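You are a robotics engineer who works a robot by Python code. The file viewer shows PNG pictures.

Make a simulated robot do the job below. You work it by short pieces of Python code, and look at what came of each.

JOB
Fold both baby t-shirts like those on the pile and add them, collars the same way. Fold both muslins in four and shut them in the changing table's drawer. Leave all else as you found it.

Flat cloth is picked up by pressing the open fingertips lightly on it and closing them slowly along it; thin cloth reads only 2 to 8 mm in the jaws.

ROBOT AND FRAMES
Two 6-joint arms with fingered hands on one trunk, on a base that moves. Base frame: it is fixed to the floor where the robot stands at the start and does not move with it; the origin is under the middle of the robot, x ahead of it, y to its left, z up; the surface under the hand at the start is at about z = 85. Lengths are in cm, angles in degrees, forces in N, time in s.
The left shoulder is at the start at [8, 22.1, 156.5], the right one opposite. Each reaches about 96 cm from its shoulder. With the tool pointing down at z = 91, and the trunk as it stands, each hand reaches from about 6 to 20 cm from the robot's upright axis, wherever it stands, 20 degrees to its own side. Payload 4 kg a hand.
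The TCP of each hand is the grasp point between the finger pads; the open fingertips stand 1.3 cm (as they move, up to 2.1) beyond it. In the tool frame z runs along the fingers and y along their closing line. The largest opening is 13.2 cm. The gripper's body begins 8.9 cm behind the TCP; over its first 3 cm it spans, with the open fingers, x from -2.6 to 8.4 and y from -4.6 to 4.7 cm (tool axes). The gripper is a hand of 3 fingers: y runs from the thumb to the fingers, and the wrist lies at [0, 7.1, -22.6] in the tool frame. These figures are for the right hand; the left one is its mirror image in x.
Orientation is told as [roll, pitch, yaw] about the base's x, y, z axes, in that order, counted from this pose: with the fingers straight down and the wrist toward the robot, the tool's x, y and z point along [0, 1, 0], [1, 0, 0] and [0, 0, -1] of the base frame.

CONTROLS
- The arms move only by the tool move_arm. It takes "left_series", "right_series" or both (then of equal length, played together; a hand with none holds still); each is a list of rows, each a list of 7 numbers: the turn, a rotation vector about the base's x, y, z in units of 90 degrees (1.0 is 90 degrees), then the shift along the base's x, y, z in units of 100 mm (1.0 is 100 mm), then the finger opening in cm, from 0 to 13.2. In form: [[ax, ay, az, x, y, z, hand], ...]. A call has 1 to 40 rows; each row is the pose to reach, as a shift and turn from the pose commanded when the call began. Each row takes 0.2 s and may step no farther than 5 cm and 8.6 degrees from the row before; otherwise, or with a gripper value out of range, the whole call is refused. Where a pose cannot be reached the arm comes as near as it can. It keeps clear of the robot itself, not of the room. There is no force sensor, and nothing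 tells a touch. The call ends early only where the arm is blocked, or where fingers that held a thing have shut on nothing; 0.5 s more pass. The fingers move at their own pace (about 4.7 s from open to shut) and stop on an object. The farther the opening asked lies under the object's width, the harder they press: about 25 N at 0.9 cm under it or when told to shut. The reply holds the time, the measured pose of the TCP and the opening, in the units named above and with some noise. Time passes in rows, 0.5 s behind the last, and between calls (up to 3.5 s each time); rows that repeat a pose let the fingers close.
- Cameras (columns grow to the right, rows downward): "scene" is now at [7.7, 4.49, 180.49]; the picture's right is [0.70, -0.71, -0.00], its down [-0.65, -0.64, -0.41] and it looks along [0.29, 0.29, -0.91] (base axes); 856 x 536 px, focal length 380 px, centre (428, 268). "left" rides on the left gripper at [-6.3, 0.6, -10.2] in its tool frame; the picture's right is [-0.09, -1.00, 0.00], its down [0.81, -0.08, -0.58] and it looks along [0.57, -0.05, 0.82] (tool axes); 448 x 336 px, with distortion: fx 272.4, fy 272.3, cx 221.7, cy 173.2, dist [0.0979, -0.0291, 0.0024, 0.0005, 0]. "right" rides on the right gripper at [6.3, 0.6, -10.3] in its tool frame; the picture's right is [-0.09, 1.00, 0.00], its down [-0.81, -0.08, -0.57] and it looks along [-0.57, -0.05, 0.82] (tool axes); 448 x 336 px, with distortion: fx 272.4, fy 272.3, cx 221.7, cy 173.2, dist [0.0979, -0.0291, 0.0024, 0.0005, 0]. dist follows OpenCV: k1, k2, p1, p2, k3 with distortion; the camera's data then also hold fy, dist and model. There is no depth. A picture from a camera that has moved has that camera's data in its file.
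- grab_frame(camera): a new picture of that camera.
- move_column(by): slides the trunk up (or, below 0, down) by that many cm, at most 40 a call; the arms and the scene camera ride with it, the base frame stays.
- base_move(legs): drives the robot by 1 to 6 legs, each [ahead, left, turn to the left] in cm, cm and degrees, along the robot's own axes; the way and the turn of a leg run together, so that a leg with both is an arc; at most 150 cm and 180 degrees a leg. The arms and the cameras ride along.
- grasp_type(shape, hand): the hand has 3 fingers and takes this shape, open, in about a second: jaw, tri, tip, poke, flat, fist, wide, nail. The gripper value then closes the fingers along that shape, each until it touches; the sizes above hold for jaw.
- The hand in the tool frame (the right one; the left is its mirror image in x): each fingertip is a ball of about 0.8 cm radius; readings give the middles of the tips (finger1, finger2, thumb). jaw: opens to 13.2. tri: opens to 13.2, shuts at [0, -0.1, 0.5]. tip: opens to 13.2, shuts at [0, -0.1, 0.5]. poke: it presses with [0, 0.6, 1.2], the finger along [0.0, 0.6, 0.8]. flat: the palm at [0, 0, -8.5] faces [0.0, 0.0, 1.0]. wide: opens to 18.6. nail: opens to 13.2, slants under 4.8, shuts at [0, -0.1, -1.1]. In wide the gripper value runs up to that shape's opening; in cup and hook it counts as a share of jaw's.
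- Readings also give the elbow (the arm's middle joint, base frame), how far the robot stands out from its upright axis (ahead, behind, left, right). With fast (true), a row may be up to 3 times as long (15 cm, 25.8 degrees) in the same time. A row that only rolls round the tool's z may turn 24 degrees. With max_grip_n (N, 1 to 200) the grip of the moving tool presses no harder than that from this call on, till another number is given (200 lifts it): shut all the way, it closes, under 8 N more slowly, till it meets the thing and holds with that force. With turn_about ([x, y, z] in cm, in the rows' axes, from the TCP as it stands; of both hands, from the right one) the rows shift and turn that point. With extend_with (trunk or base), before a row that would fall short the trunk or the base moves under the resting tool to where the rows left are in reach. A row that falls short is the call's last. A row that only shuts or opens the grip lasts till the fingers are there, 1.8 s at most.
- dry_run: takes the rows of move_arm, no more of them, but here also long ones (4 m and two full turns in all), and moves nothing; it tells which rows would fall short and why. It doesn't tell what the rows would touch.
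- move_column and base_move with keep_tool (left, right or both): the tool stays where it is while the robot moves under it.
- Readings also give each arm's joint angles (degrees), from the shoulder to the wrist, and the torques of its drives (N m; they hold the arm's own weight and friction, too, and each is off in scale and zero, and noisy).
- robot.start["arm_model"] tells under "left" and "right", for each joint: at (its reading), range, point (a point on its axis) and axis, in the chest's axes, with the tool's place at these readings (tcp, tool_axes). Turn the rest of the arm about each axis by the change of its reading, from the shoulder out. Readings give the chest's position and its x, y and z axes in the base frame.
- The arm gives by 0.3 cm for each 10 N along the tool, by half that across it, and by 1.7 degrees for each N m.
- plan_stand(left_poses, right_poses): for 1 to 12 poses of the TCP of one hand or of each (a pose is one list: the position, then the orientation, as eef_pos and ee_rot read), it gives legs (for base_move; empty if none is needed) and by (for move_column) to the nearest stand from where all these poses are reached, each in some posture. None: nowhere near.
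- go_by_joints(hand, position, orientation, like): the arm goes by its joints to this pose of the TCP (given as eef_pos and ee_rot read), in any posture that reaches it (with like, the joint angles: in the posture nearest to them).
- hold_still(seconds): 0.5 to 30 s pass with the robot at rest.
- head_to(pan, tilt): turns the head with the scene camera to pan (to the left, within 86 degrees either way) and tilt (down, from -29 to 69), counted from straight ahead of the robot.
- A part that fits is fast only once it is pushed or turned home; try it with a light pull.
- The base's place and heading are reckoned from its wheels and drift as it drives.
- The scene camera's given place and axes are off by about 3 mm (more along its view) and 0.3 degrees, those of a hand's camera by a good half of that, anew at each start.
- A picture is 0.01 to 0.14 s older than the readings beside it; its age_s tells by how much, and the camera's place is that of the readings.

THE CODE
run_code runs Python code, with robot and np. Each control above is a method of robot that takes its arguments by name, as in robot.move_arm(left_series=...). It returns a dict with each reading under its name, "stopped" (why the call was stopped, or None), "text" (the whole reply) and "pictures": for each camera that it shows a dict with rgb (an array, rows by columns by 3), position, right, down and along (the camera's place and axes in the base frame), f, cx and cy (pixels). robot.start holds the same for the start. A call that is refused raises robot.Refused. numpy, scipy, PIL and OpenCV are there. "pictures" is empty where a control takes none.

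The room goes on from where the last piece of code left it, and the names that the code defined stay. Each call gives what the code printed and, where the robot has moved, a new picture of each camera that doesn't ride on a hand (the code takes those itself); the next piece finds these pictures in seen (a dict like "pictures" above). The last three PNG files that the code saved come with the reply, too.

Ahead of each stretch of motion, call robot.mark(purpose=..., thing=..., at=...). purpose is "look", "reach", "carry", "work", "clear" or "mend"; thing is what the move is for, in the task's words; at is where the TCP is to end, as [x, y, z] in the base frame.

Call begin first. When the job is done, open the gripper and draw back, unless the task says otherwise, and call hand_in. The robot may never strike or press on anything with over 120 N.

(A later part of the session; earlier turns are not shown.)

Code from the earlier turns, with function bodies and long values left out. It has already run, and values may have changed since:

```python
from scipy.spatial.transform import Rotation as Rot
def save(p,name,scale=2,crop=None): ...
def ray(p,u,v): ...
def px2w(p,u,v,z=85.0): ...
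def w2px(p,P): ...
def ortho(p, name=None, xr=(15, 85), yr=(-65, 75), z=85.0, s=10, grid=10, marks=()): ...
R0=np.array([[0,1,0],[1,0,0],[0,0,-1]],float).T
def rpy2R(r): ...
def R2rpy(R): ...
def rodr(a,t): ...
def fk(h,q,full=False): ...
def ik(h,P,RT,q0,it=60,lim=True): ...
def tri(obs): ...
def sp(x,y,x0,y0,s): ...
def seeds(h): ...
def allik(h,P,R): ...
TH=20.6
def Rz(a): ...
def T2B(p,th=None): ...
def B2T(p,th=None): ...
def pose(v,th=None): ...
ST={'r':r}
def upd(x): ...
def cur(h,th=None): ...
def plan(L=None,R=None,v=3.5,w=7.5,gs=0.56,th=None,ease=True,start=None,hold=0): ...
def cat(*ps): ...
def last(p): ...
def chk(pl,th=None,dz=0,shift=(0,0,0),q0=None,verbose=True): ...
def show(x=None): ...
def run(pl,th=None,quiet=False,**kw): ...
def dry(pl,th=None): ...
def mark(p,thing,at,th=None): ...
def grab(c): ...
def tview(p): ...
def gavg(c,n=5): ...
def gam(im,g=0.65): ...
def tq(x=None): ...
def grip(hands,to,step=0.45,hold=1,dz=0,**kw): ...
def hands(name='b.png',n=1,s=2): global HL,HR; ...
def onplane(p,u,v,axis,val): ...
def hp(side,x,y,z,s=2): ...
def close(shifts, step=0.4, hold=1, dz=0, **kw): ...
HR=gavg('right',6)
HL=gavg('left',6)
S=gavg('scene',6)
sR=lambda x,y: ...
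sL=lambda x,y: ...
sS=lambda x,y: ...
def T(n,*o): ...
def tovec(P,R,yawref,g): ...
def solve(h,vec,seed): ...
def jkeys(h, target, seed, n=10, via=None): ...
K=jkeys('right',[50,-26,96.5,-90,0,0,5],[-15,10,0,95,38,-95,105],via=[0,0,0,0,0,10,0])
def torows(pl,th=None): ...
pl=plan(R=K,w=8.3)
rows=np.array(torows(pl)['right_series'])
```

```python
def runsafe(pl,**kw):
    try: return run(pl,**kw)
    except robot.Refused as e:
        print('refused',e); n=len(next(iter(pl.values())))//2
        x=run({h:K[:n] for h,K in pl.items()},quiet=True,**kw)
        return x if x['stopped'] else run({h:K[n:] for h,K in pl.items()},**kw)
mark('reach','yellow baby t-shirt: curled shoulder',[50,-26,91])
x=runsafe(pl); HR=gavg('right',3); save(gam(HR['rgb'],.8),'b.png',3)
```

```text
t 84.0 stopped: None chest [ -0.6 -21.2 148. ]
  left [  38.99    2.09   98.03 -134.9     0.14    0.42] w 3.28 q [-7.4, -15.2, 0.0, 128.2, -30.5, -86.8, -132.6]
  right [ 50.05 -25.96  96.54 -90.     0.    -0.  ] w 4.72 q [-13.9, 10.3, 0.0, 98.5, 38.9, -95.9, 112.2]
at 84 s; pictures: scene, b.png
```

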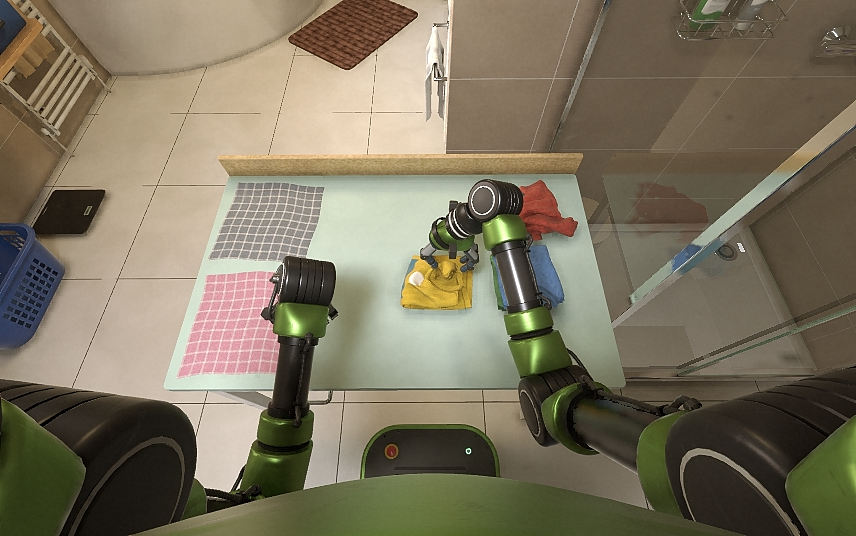

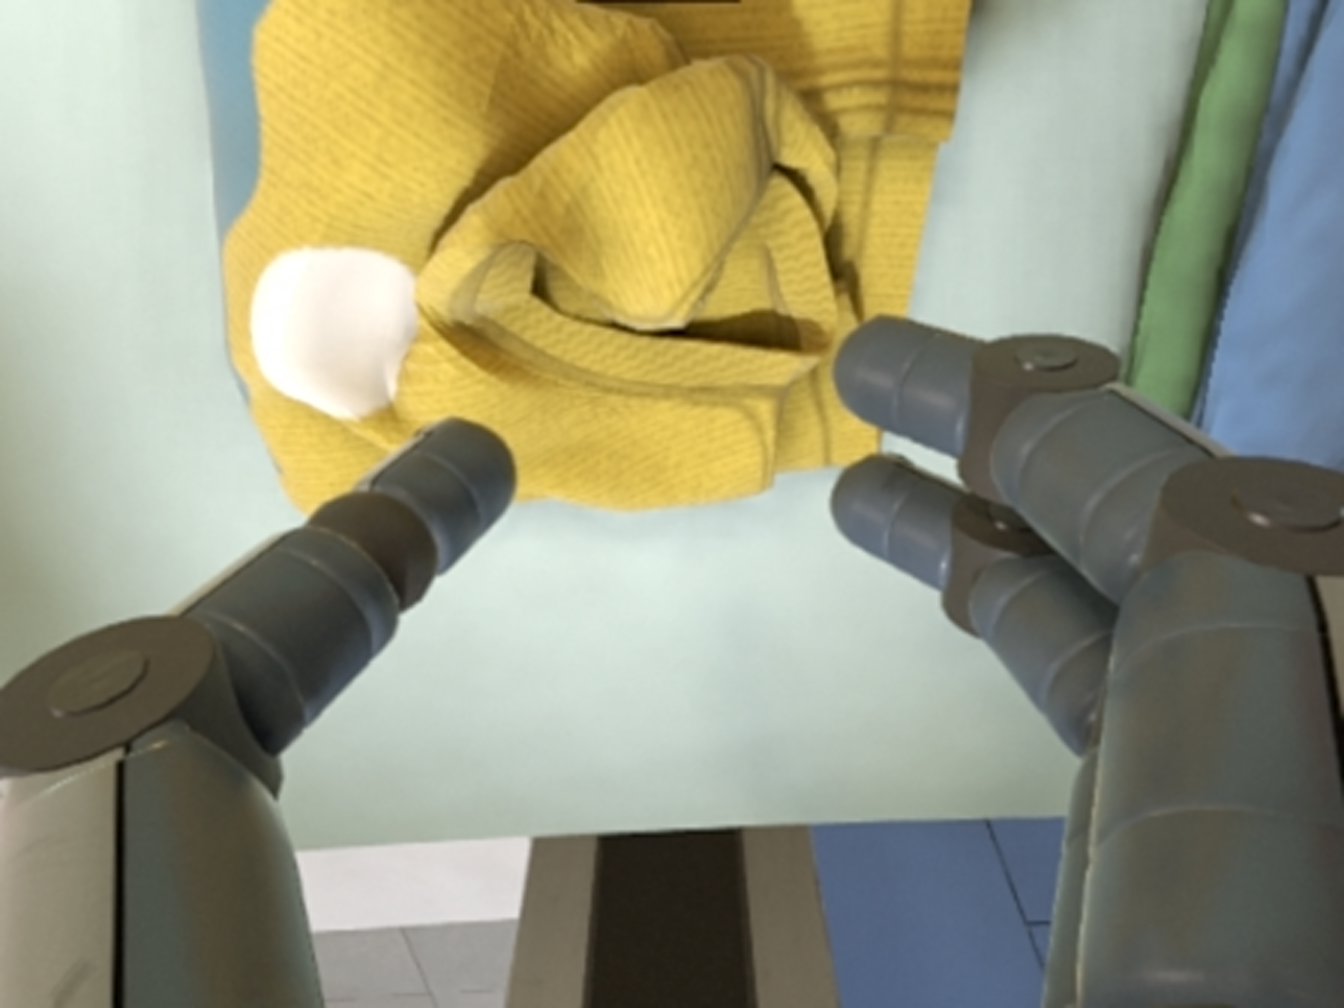

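```python
mark('mend','yellow baby t-shirt: curled shoulder',[56.5,-29.5,89])
pl=plan(R=[[50.3,-25.8,92.5,-90,0,0,3.3],[50.3,-25.8,90.1,-90,0,0,3.3]],v=1.5)
p2=plan(R=[[50.3,-25.8,90.1,-90,0,0,0]],start=last(pl),ease=False,hold=2)
x=run(cat(pl,p2)); A=gavg('right',1)
pl=plan(R=[[52.5,-27.3,90.8,-90,0,0,0],[55.3,-29,90.2,-90,0,0,0],[56.6,-29.6,89.0,-90,0,0,0]],v=1.2)
x=run(pl); B=gavg('right',1); save(gam(np.hstack([A['rgb'],B['rgb']]),.8),'b.png',2)
S=gavg('scene',2); save(S,'c.png',10,(392,243,492,318))
```

```text
t 88.1 stopped: None chest [ -0.6 -21.2 148. ]
  left [  38.98    2.09   98.03 -134.9     0.14    0.42] w 3.28 q [-7.4, -15.2, 0.0, 128.2, -30.5, -86.8, -132.6]
  right [ 50.27 -25.8   90.02 -90.     0.    -0.  ] w 0.61 q [-14.0, 9.4, 0.0, 88.6, 38.7, -87.4, 105.6]
t 90.3 stopped: None chest [ -0.5 -21.2 148. ]
  left [  38.99    2.09   98.03 -134.9     0.14    0.42] w 3.28 q [-7.4, -15.3, 0.0, 128.3, -30.5, -86.8, -132.5]
  right [ 56.57 -29.64  89.06 -90.     0.    -0.  ] w 0.61 q [-8.0, 18.3, 0.0, 74.9, 39.6, -87.5, 97.9]
at 90 s; pictures: scene, b.png, c.png
```

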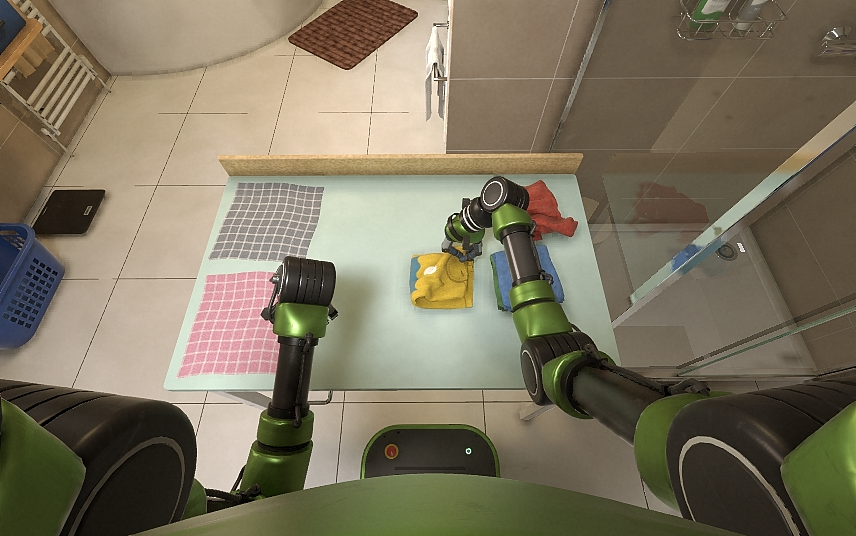

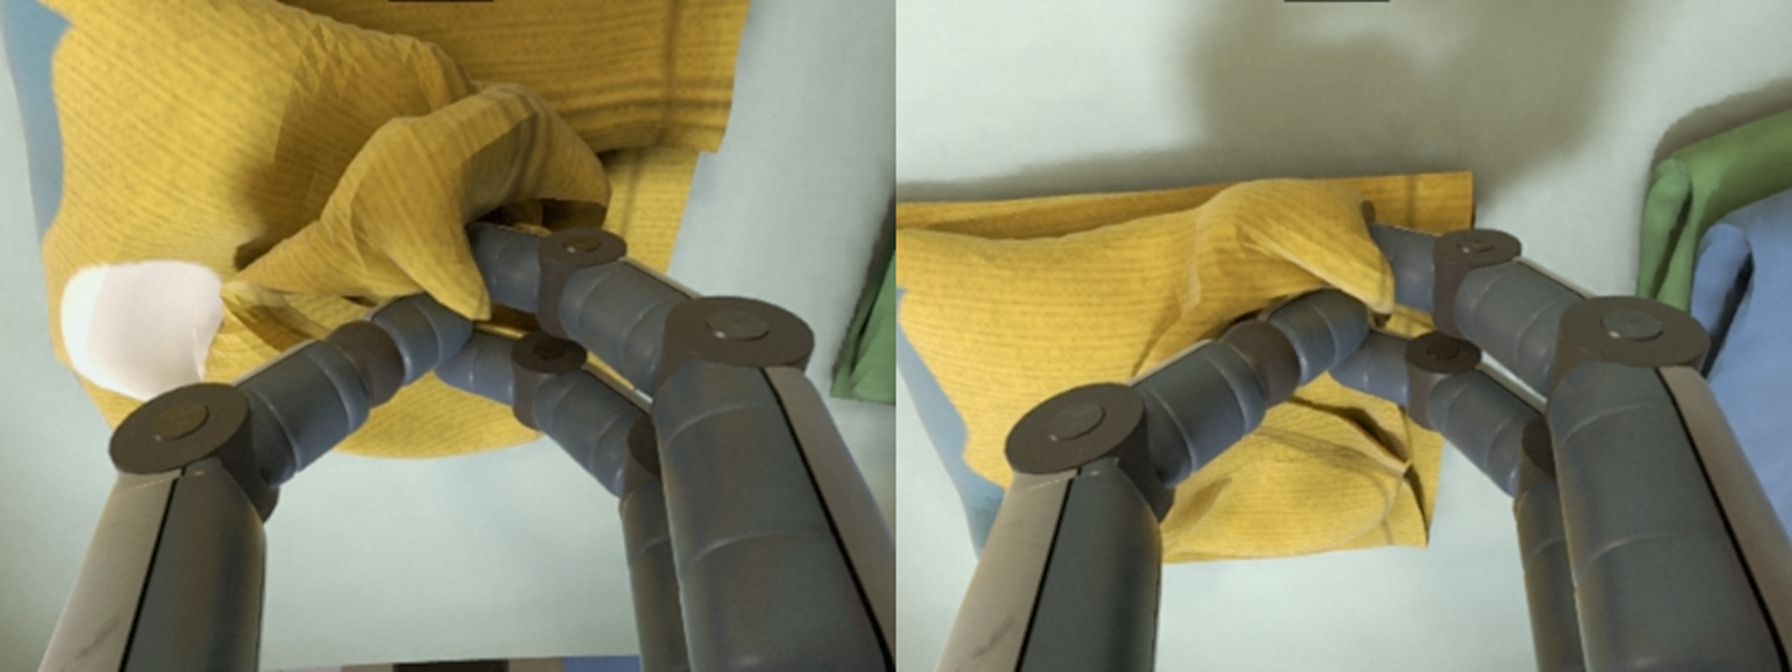

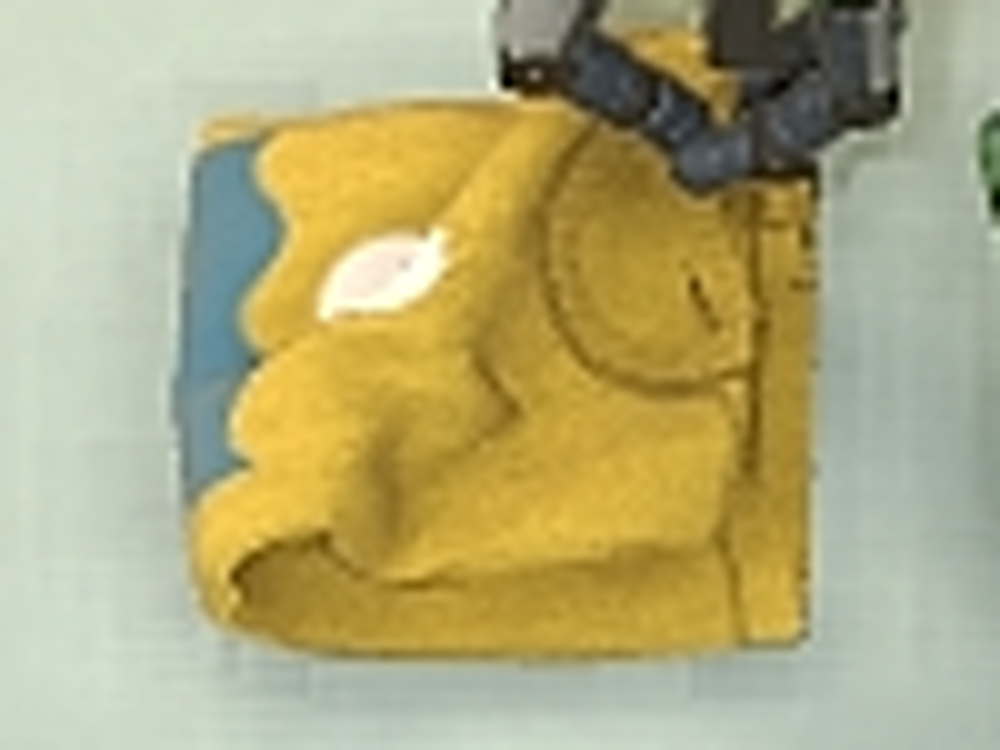

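```python
pl=plan(R=[[55.0,-28.7,88.7,-90,0,0,0]],v=.8,ease=False)
p2=plan(R=[[55.0,-28.7,88.7,-90,0,0,2.6]],start=last(pl),ease=False,hold=1)
p3=plan(R=[[55.2,-28.7,91.5,-90,0,0,3],[54,-24,96,-90,0,4,5],[52,-16,97,-90,0,10,7]],start=last(p2),v=2)
x=run(cat(pl,p2,p3)); HR=gavg('right',2); HL=gavg('left',2); save(gam(np.hstack([HL['rgb'],HR['rgb']]),.8),'b.png',2)
S=gavg('scene',3); save(S,'c.png',10,(392,243,492,318))
```

```text
t 95.5 stopped: None chest [ -0.5 -21.1 148. ]
  left [  38.98    2.12   98.02 -134.8     0.14    0.42] w 3.28 q [-7.4, -15.2, 0.0, 128.3, -30.5, -86.8, -132.5]
  right [ 51.99 -15.89  96.98 -90.01   0.1   10.  ] w 6.95 q [-28.9, 21.2, 0.0, 85.3, 26.1, -91.0, 122.7]
at 95 s; pictures: scene, b.png, c.png
```

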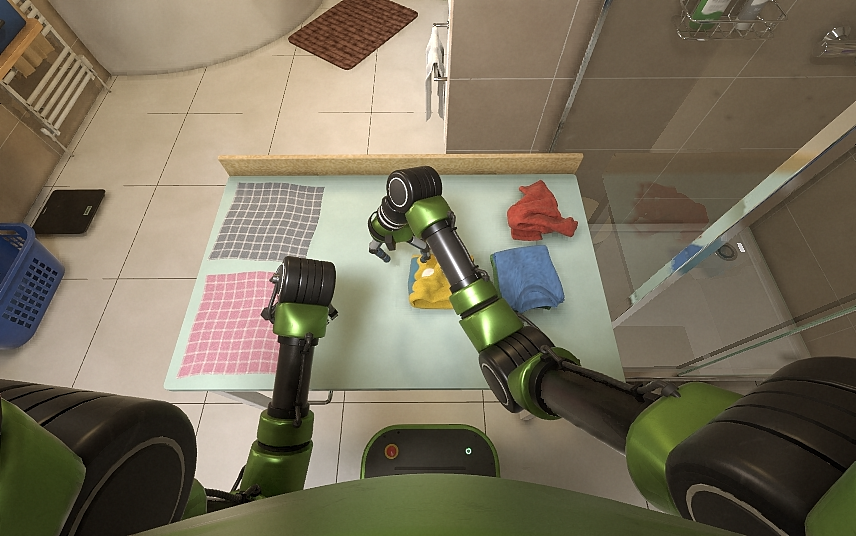

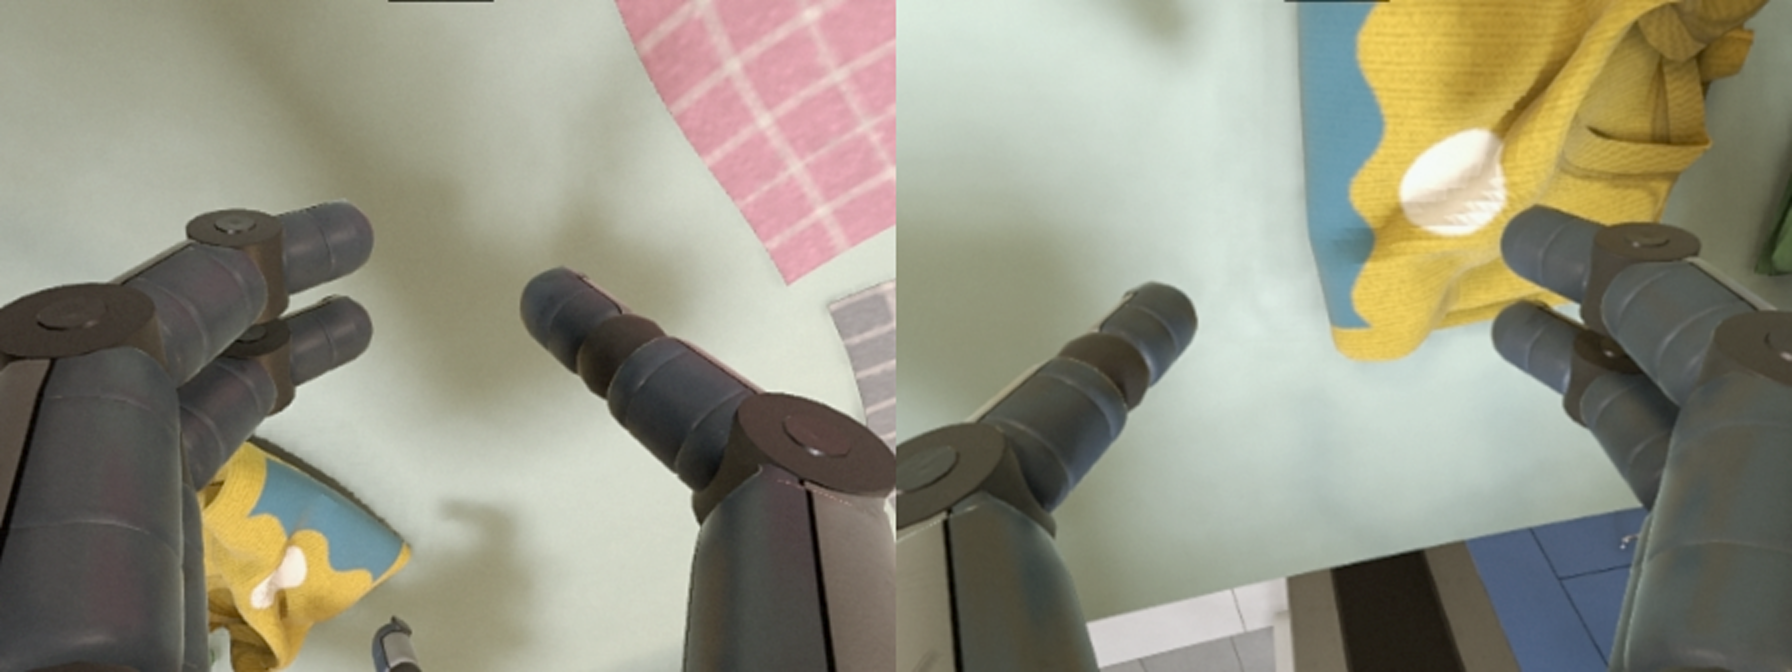

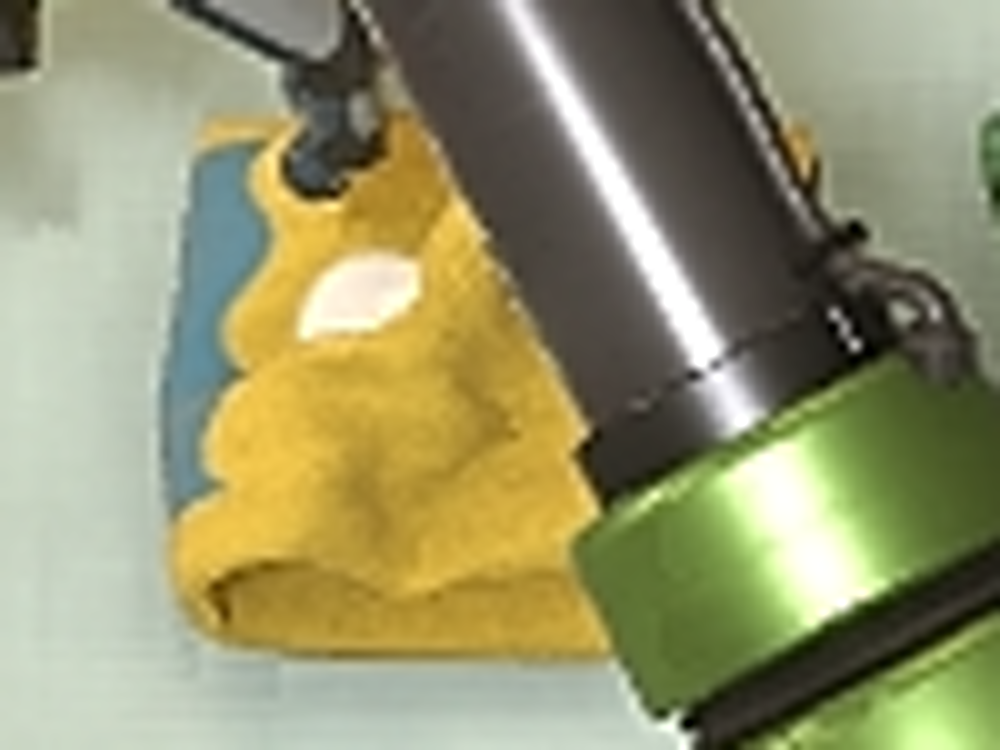

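```python
print([hp('r',x,y,86.3) for x,y in((1299,20),(1303,150),(1312,260),(1335,345))])
def lean(yaw,a):  # wrist leans toward the thumb side by a
    return [-a*np.cos(np.radians(yaw)),-a*np.sin(np.radians(yaw))]
st={'right':np.array([51.2,-18.6,87,-90,0,22,0])}
for yawf in(-173,-170,-167):
  for sh in(0,5):
    K=[[51.2,-19.5,92,-90,*lean(-90,22),0],[51,-23,101,-95,*lean(-95,25),0],[50,-35,106,-135,*lean(-135,30),0],[48,-46,105,yawf,*lean(yawf,35),0],[54,-45.6,99,yawf,*lean(yawf,35),0],[58,-45,91,yawf,*lean(yawf,25),0]]
    pl=plan(R=K,start=st); print(yawf,sh,end=' '); Q=chk(pl,shift=(0,sh,0))
```

```text
[array([ 56.6, -16.9,  86.3]), array([ 52.7, -16.5,  86.3]), array([ 48.2, -16.3,  86.3]), array([ 43.7, -16.8,  86.3])]
-173 0 right 23 rows; bad [] maxerr 0.00 min [ -31.   20.   68.    1. -114.  120.] max [  2.  28. 101.  15. -79. 172.] step 8.0 elbow z 114.0
-173 5 right 23 rows; bad [] maxerr 0.00 min [ -26.   17.   67.    1. -114.  116.] max [  7.  28. 102.  16. -79. 167.] step 8.0 elbow z 113.0
-170 0 right 23 rows; bad [] maxerr 0.00 min [ -31.   20.   68.    1. -114.  120.] max [  1.  28. 101.  15. -79. 169.] step 8.0 elbow z 114.0
-170 5 right 23 rows; bad [] maxerr 0.00 min [ -26.   17.   67.    1. -115.  116.] max [  7.  28. 102.  16. -79. 164.] step 8.0 elbow z 113.0
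-167 0 right 22 rows; bad [] maxerr 0.00 min [ -31.   20.   68.    1. -115.  120.] max [  1.  27. 101.  15. -79. 167.] step 8.0 elbow z 114.0
-167 5 right 22 rows; bad [] maxerr 0.00 min [ -26.   17.   67.    2. -115.  116.] max [  7.  28. 102.  16. -79. 162.] step 8.0 elbow z 113.0
at 95 s; pictures: none, as the robot has not moved
```

```python
mark('reach','folded yellow baby t-shirt',[51.2,-17.8,87.3])
p1=plan(R=[[51.3,-16.8,91.5,-90,0,20,4.6],[51.2,-17.6,88.6,-90,0,22,4.2]],v=2.2)
p2=plan(R=[[51.2,-17.7,87.25,-90,0,22,4.2]],v=.6,start=last(p1),ease=False)
x=run(cat(p1,p2)); tq()
A=gavg('right',1)
x=close(dict(right=(0,-0.7)),dz=-0.4,step=0.5,max_grip_n=14); tq()
B=gavg('right',1); save(gam(np.hstack([A['rgb'],B['rgb']]),.8),'b.png',2)
HL=gavg('left',1); save(gam(HL['rgb'],.8),'a.png',4,(60,170,280,336))
```

```text
t 98.2 stopped: None chest [ -0.6 -21.1 148. ]
  left [  38.94    2.14   98.02 -134.8     0.14    0.42] w 3.28 q [-7.4, -15.2, 0.0, 128.2, -30.5, -86.8, -132.5]
  right [ 51.21 -17.63  87.41 -90.16  -0.13  21.7 ] w 4.21 q [-32.3, 22.0, 0.0, 68.2, 15.5, -80.4, 120.8]
    left tq [0.47, 3.9, 0.31, 9.15, -0.47, 0.39, 0.09] tips [[-1.19, 2.6, 0.62], [1.15, 2.49, 0.53], [0.0, -2.62, 0.41]]
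    right tq [0.63, 12.92, 0.26, 7.04, -0.16, 0.08, -0.11] tips [[1.28, 2.88, 0.48], [-1.16, 2.88, 0.5], [0.05, -2.82, 0.34]]
t 101.6 stopped: None chest [ -0.6 -21.1 148. ]
  left [  38.97    2.13   98.02 -134.8     0.14    0.42] w 3.28 q [-7.4, -15.2, 0.0, 128.2, -30.5, -86.8, -132.6]
  right [ 51.18 -18.43  86.84 -90.16  -0.13  22.  ] w 0.9 q [-31.7, 21.4, 0.0, 68.3, 15.4, -80.2, 120.1]
    left tq [0.42, 3.53, 0.19, 9.43, -0.42, 0.35, 0.05] tips [[-1.19, 2.6, 0.62], [1.15, 2.49, 0.53], [0.0, -2.62, 0.41]]
    right tq [0.19, 14.29, 0.1, 6.83, 0.03, -0.03, 0.0] tips [[1.24, 1.0, 0.38], [-1.2, 0.99, 0.41], [-0.03, -0.8, 0.23]]
at 102 s; pictures: scene, b.png, a.png
```

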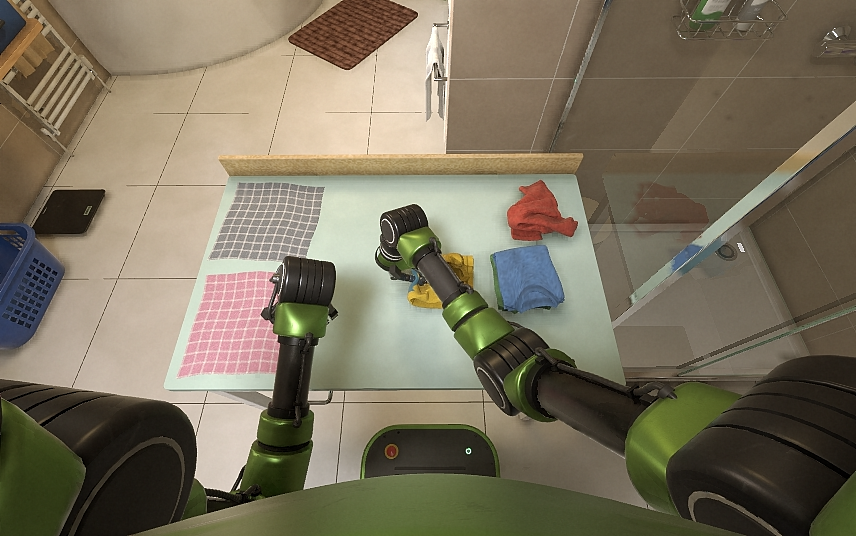

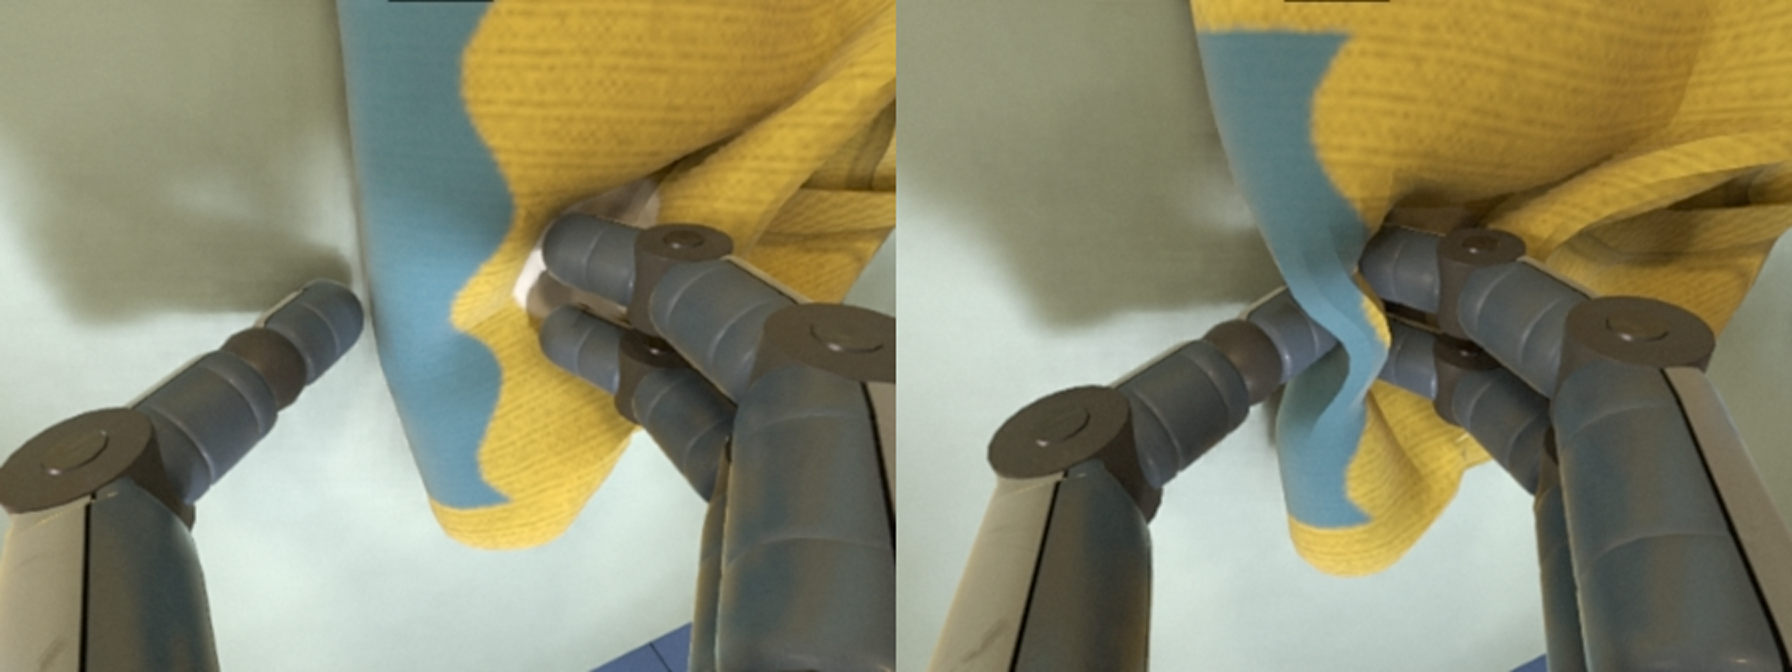

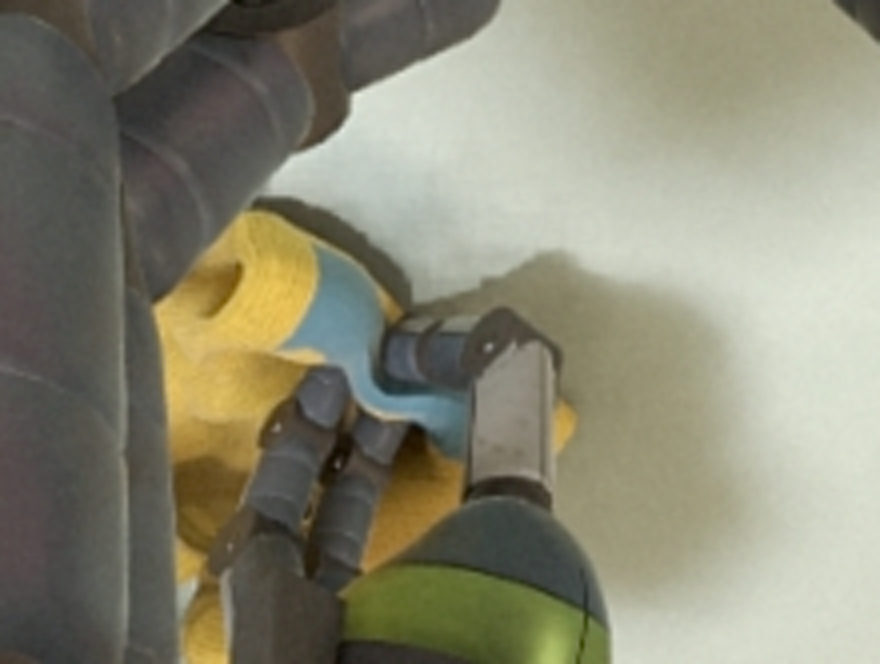

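```python
mark('carry','folded yellow baby t-shirt',[58,-45,91])
K=[[51.2,-19,91.5,-90,*lean(-90,22),0],[51,-22.5,99,-90,*lean(-90,20),0],[50.5,-27,104.5,-100,*lean(-100,15),0],[49,-33,106.5,-125,*lean(-125,12),0]]
pl=plan(R=K,v=2,w=5); chk(pl)
x=run(pl); hands(n=1)
S=gavg('scene',2); save(S,'c.png',6,(400,180,580,330))
```

```text
right 17 rows; bad [] maxerr 0.01 min [ -32.   13.   69.   15. -107.  120.] max [-12.  22. 114.  23. -81. 146.] step 4.0 elbow z 112.0
t 105.7 stopped: None chest [ -0.6 -21.2 148. ]
  left [  38.97    2.08   98.03 -134.9     0.14    0.42] w 3.28 q [-7.4, -15.2, 0.0, 128.2, -30.5, -86.8, -132.6]
  right [  49.05  -33.08  106.52 -124.52    6.91    9.69] w 0.68 q [-11.9, 12.8, 0.0, 114.8, 20.0, -105.6, 145.4]
at 107 s; pictures: scene, b.png, c.png
```

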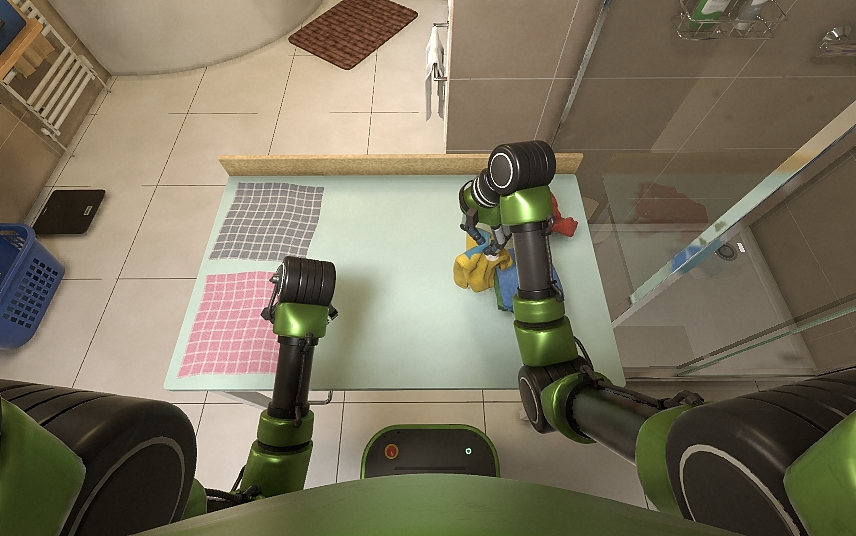

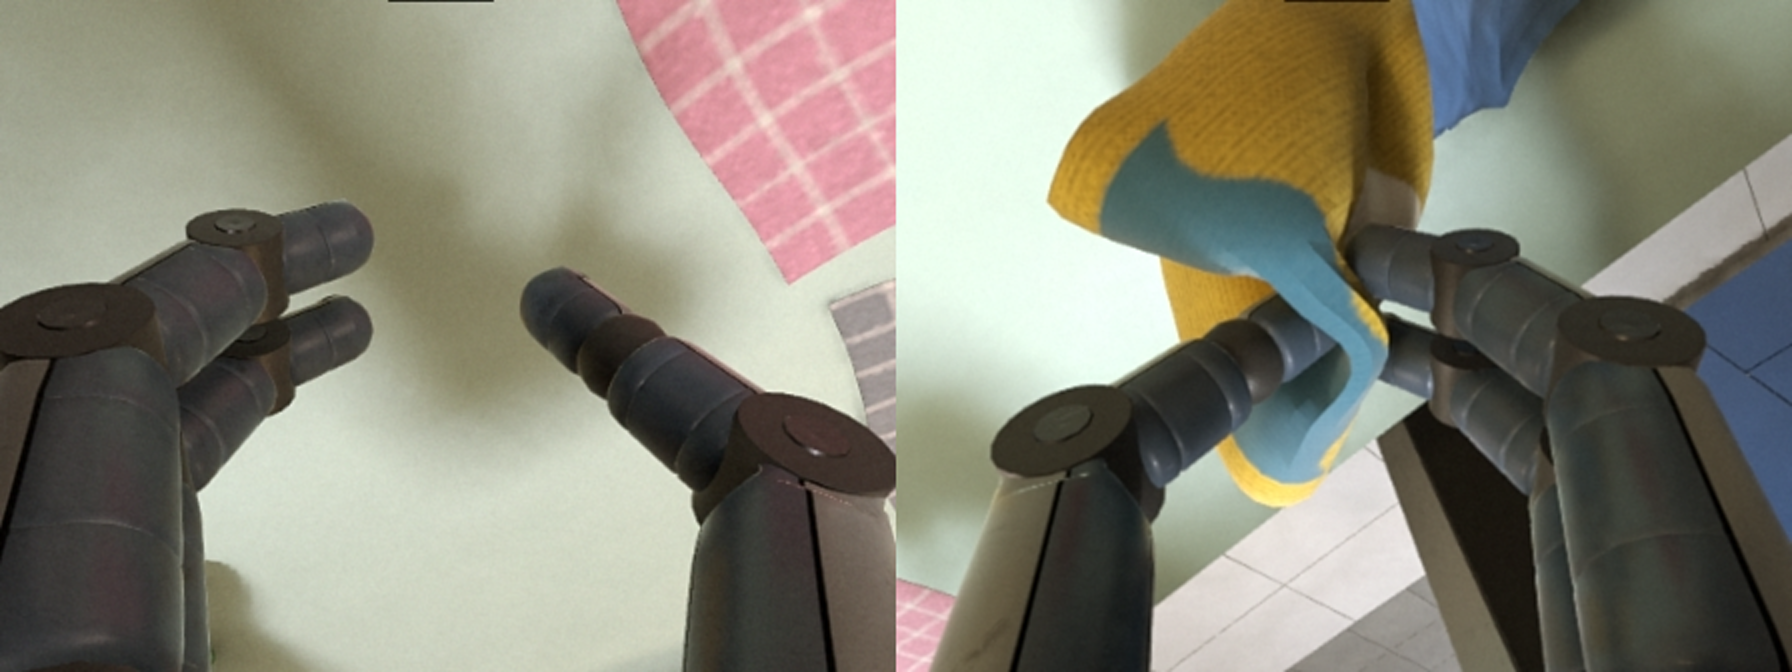

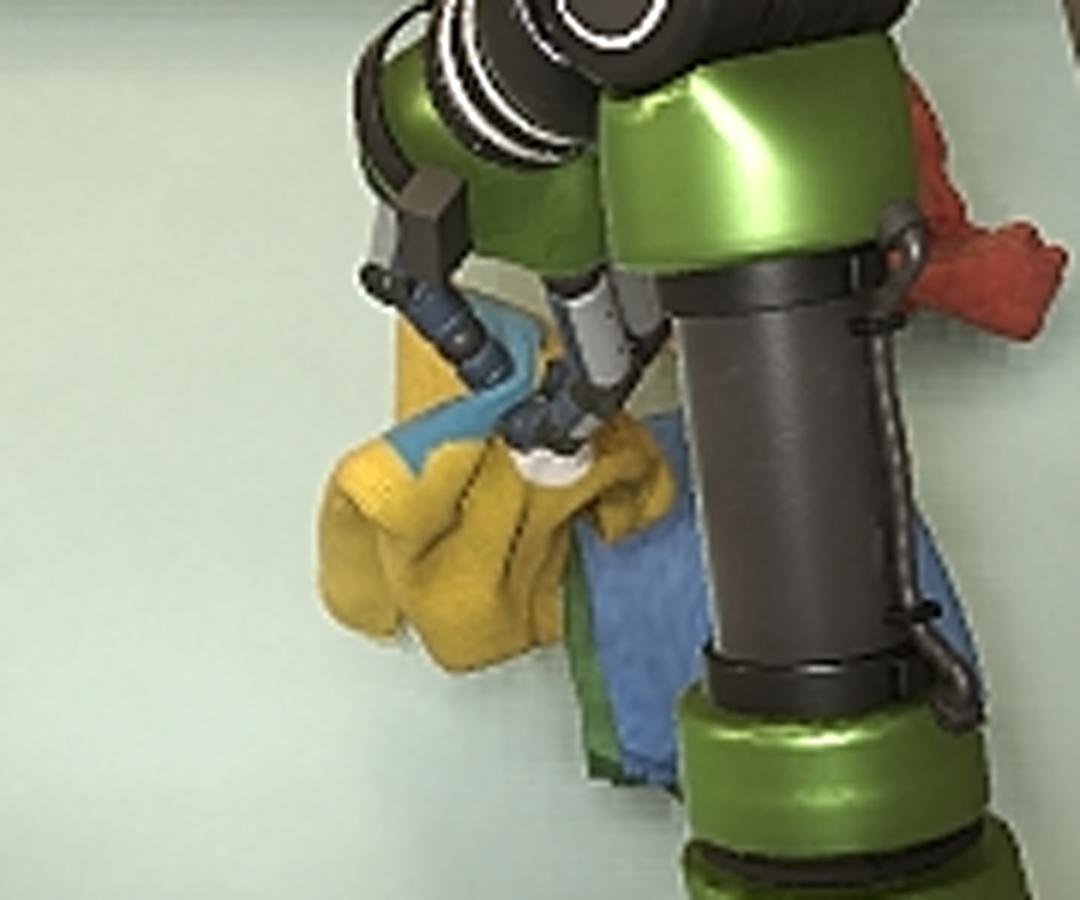

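```python
pl=plan(R=[[45.5,-41,106.8,-150,*lean(-150,12),0],[42,-46.8,106.6,-169,*lean(-169,12),0]],
        L=[[43,-7,100,-152,0,14,5.5],[46,-15,100,-166,0,27,8]],v=2.5,w=6); chk(pl); d=dry(pl)
if 'would fall short' not in d['text']:
    x=run(pl); HL=gavg('left',3); save(gam(HL['rgb'][::-1,::-1],.8),'b.png',3)
    S=gavg('scene',2); save(S,'c.png',6,(440,180,620,340))
```

```text
left 11 rows; bad [] maxerr 0.01 min [ -12.  -14.  120.  -28.  -87. -144.] max [  -7.   -6.  128.    4.  -73. -134.] step 4.0 elbow z 110.0
right 11 rows; bad [] maxerr 0.01 min [ -11.    1.  115.    8. -105.  147.] max [   6.   12.  129.   19. -104.  167.] step 3.0 elbow z 111.0
every row is in reach
left fingertips at the last pose, as now bent (base frame): [[45.7, 1.4, 99.2], [47.0, -0.3, 100.3], [50.6, 3.4, 99.3]]
right fingertips at the last pose, as now bent (base frame): [[55.6, -30.6, 106.4], [54.3, -28.5, 106.4], [56.4, -28.6, 106.2]]
t 110.2 stopped: None chest [ -0.6 -21.2 148. ]
  left [  46.05  -15.12  100.   -165.94   -0.15   27.07] w 8.06 q [-12.5, -6.3, 0.0, 120.6, 3.9, -73.0, -143.3]
  right [  42.05  -46.79  106.6  -169.27   11.93    2.56] w 0.68 q [6.1, 1.2, 0.0, 129.9, 7.9, -104.0, 166.5]
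at 111 s; pictures: scene, b.png, c.png
```

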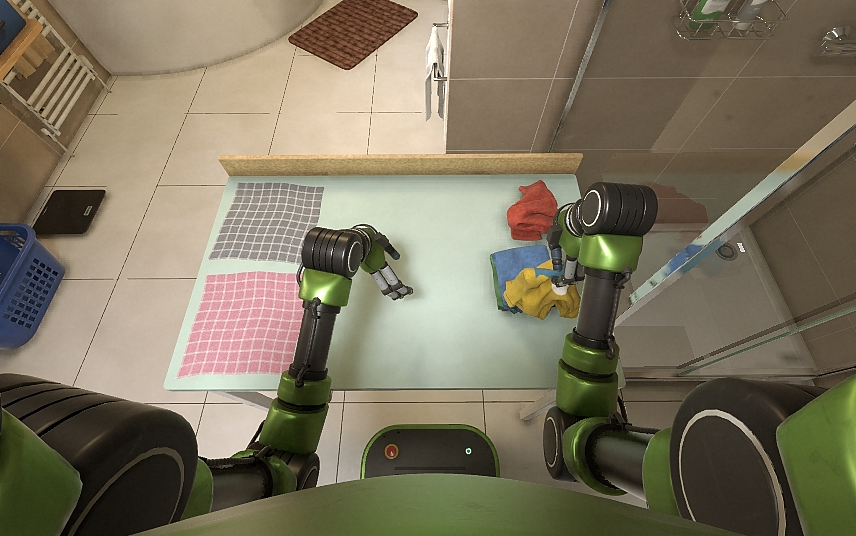

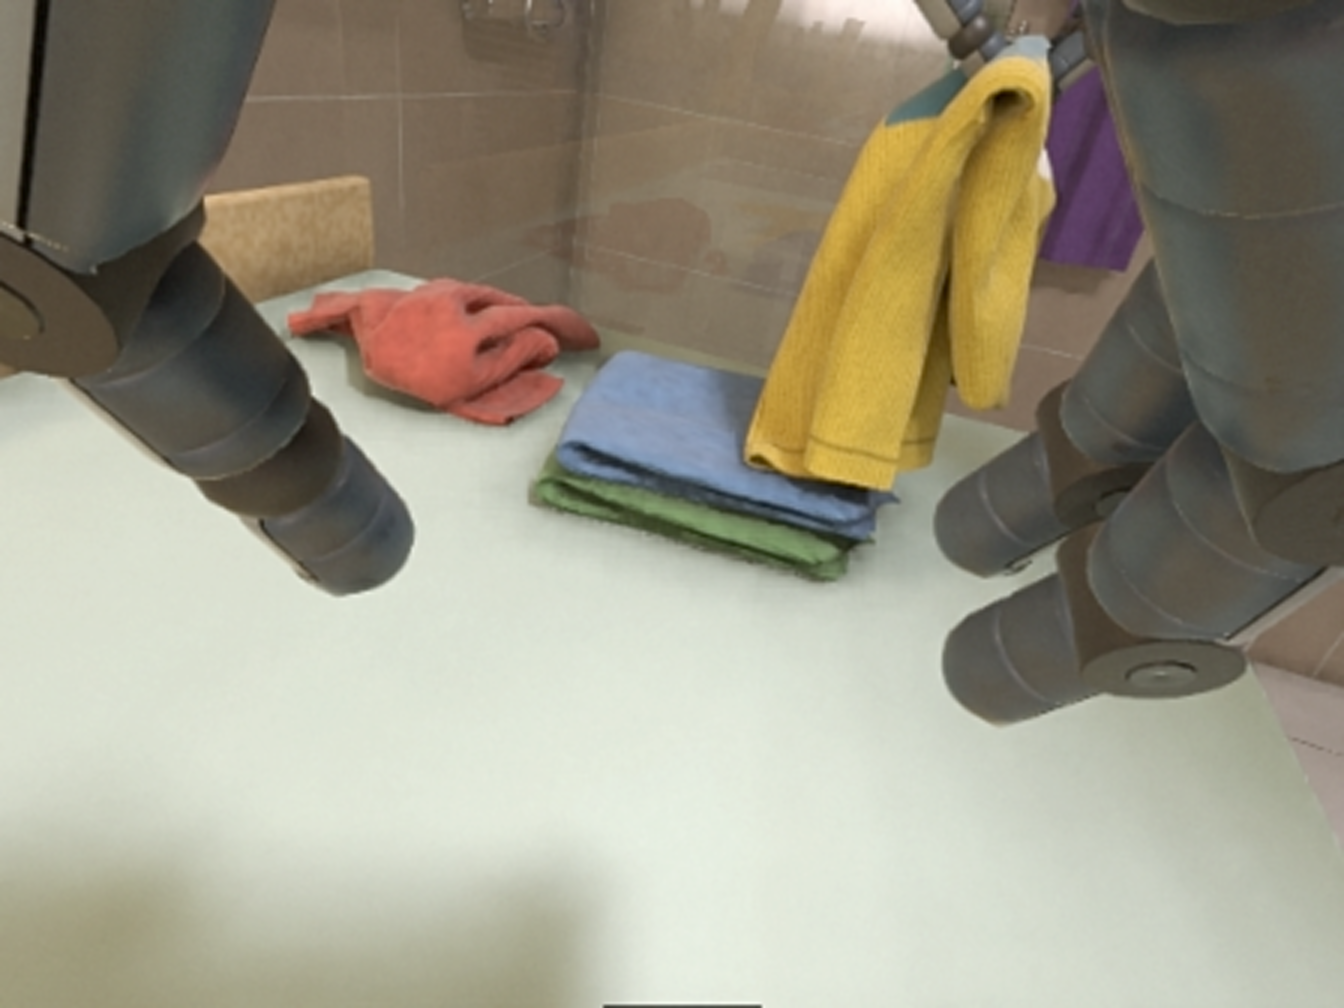

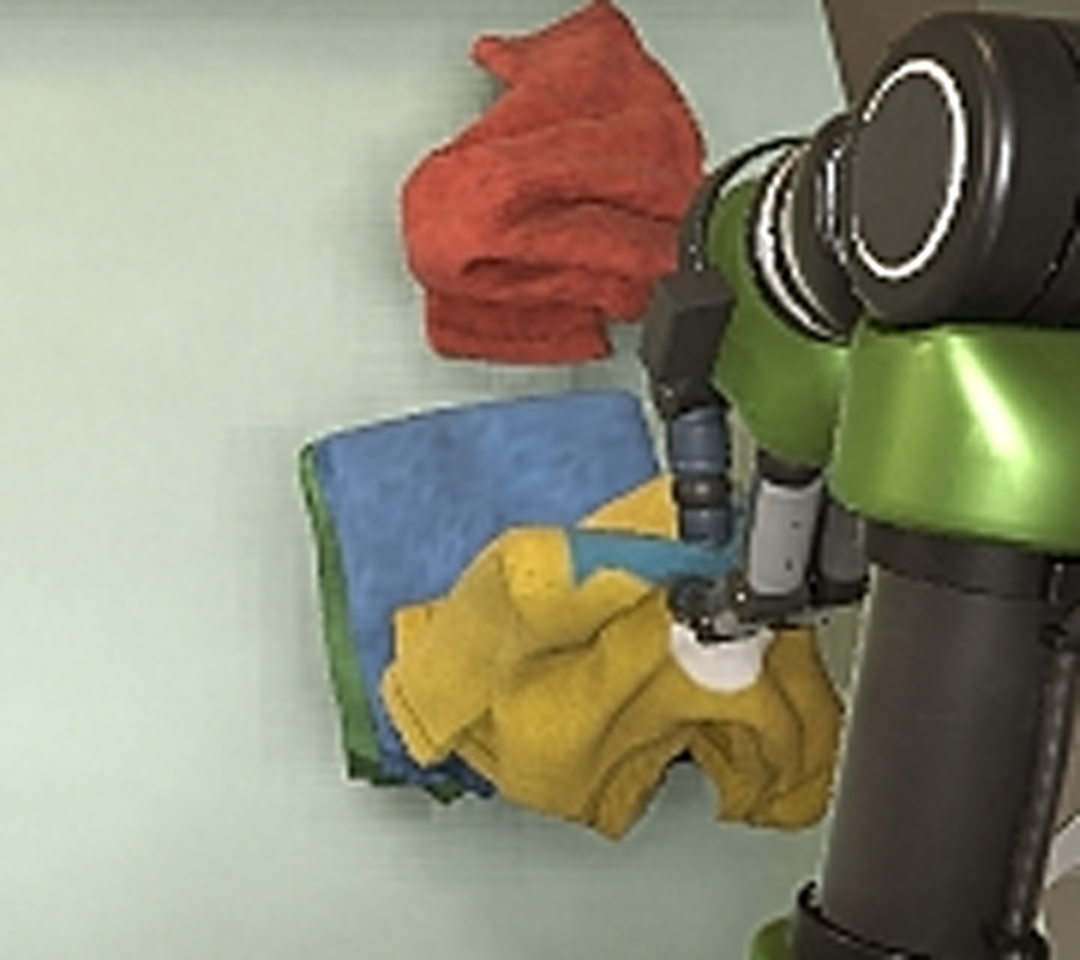

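```python
def fL(x,y,s=3): 
    u,v=sp(x,y,0,0,s); return (HL,447-u,335-v)
sS=lambda x,y:(S,*sp(x,y,440,180,6))
T('hem fold corner',fL(808,472),sS(385,690))
T('hem flap corner',fL(890,487),sS(428,765))
T('alt',fL(890,487),sS(385,690))
T('alt2',fL(808,472),sS(398,610))
T('shoulder',fL(985,407),sS(525,815))
T('fold left',fL(1000,70),sS(530,560))
for n,(a,b) in dict(hemfar=(748,450),hemnear=(932,462)).items():
    print(n,[onplane(*fL(a,b),1,vv).round(1) for vv in(-42,-46,-50,-54)])
HR=gavg('right',2); save(gam(HR['rgb'],.8),'b.png',2)
save(gam(HL['rgb'][::-1,::-1],.8),'a.png',7,(230,0,370,190))
```

```text
hem fold corner [ 45.6 -39.6  89.7] [array([-0.4, -0.4]), array([ 0. , -0.3])]
hem flap corner [ 42.1 -40.9  89.6] [array([1.2, 1.2]), array([-0.2,  1. ])]
alt [ 43.3 -38.7  91.3] [array([7.9, 7.9]), array([-1.5,  6. ])]
alt2 [ 47.  -39.8  90.5] [array([7.9, 7.8]), array([-1.1,  6.3])]
shoulder [ 38.8 -43.4  93.4] [array([-0.1, -0.1]), array([ 0. , -0.1])]
fold left [ 42.7 -41.1 106.5] [array([-0.5, -0.4]), array([-0. , -0.4])]
hemfar [array([ 48.9, -42. ,  88.9]), array([ 49.4, -46. ,  87. ]), array([ 50. , -50. ,  85.1]), array([ 50.5, -54. ,  83.2])]
hemnear [array([ 40.4, -42. ,  90.7]), array([ 40., -46.,  89.]), array([ 39.6, -50. ,  87.3]), array([ 39.2, -54. ,  85.6])]
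at 111 s; pictures: b.png, a.png
```

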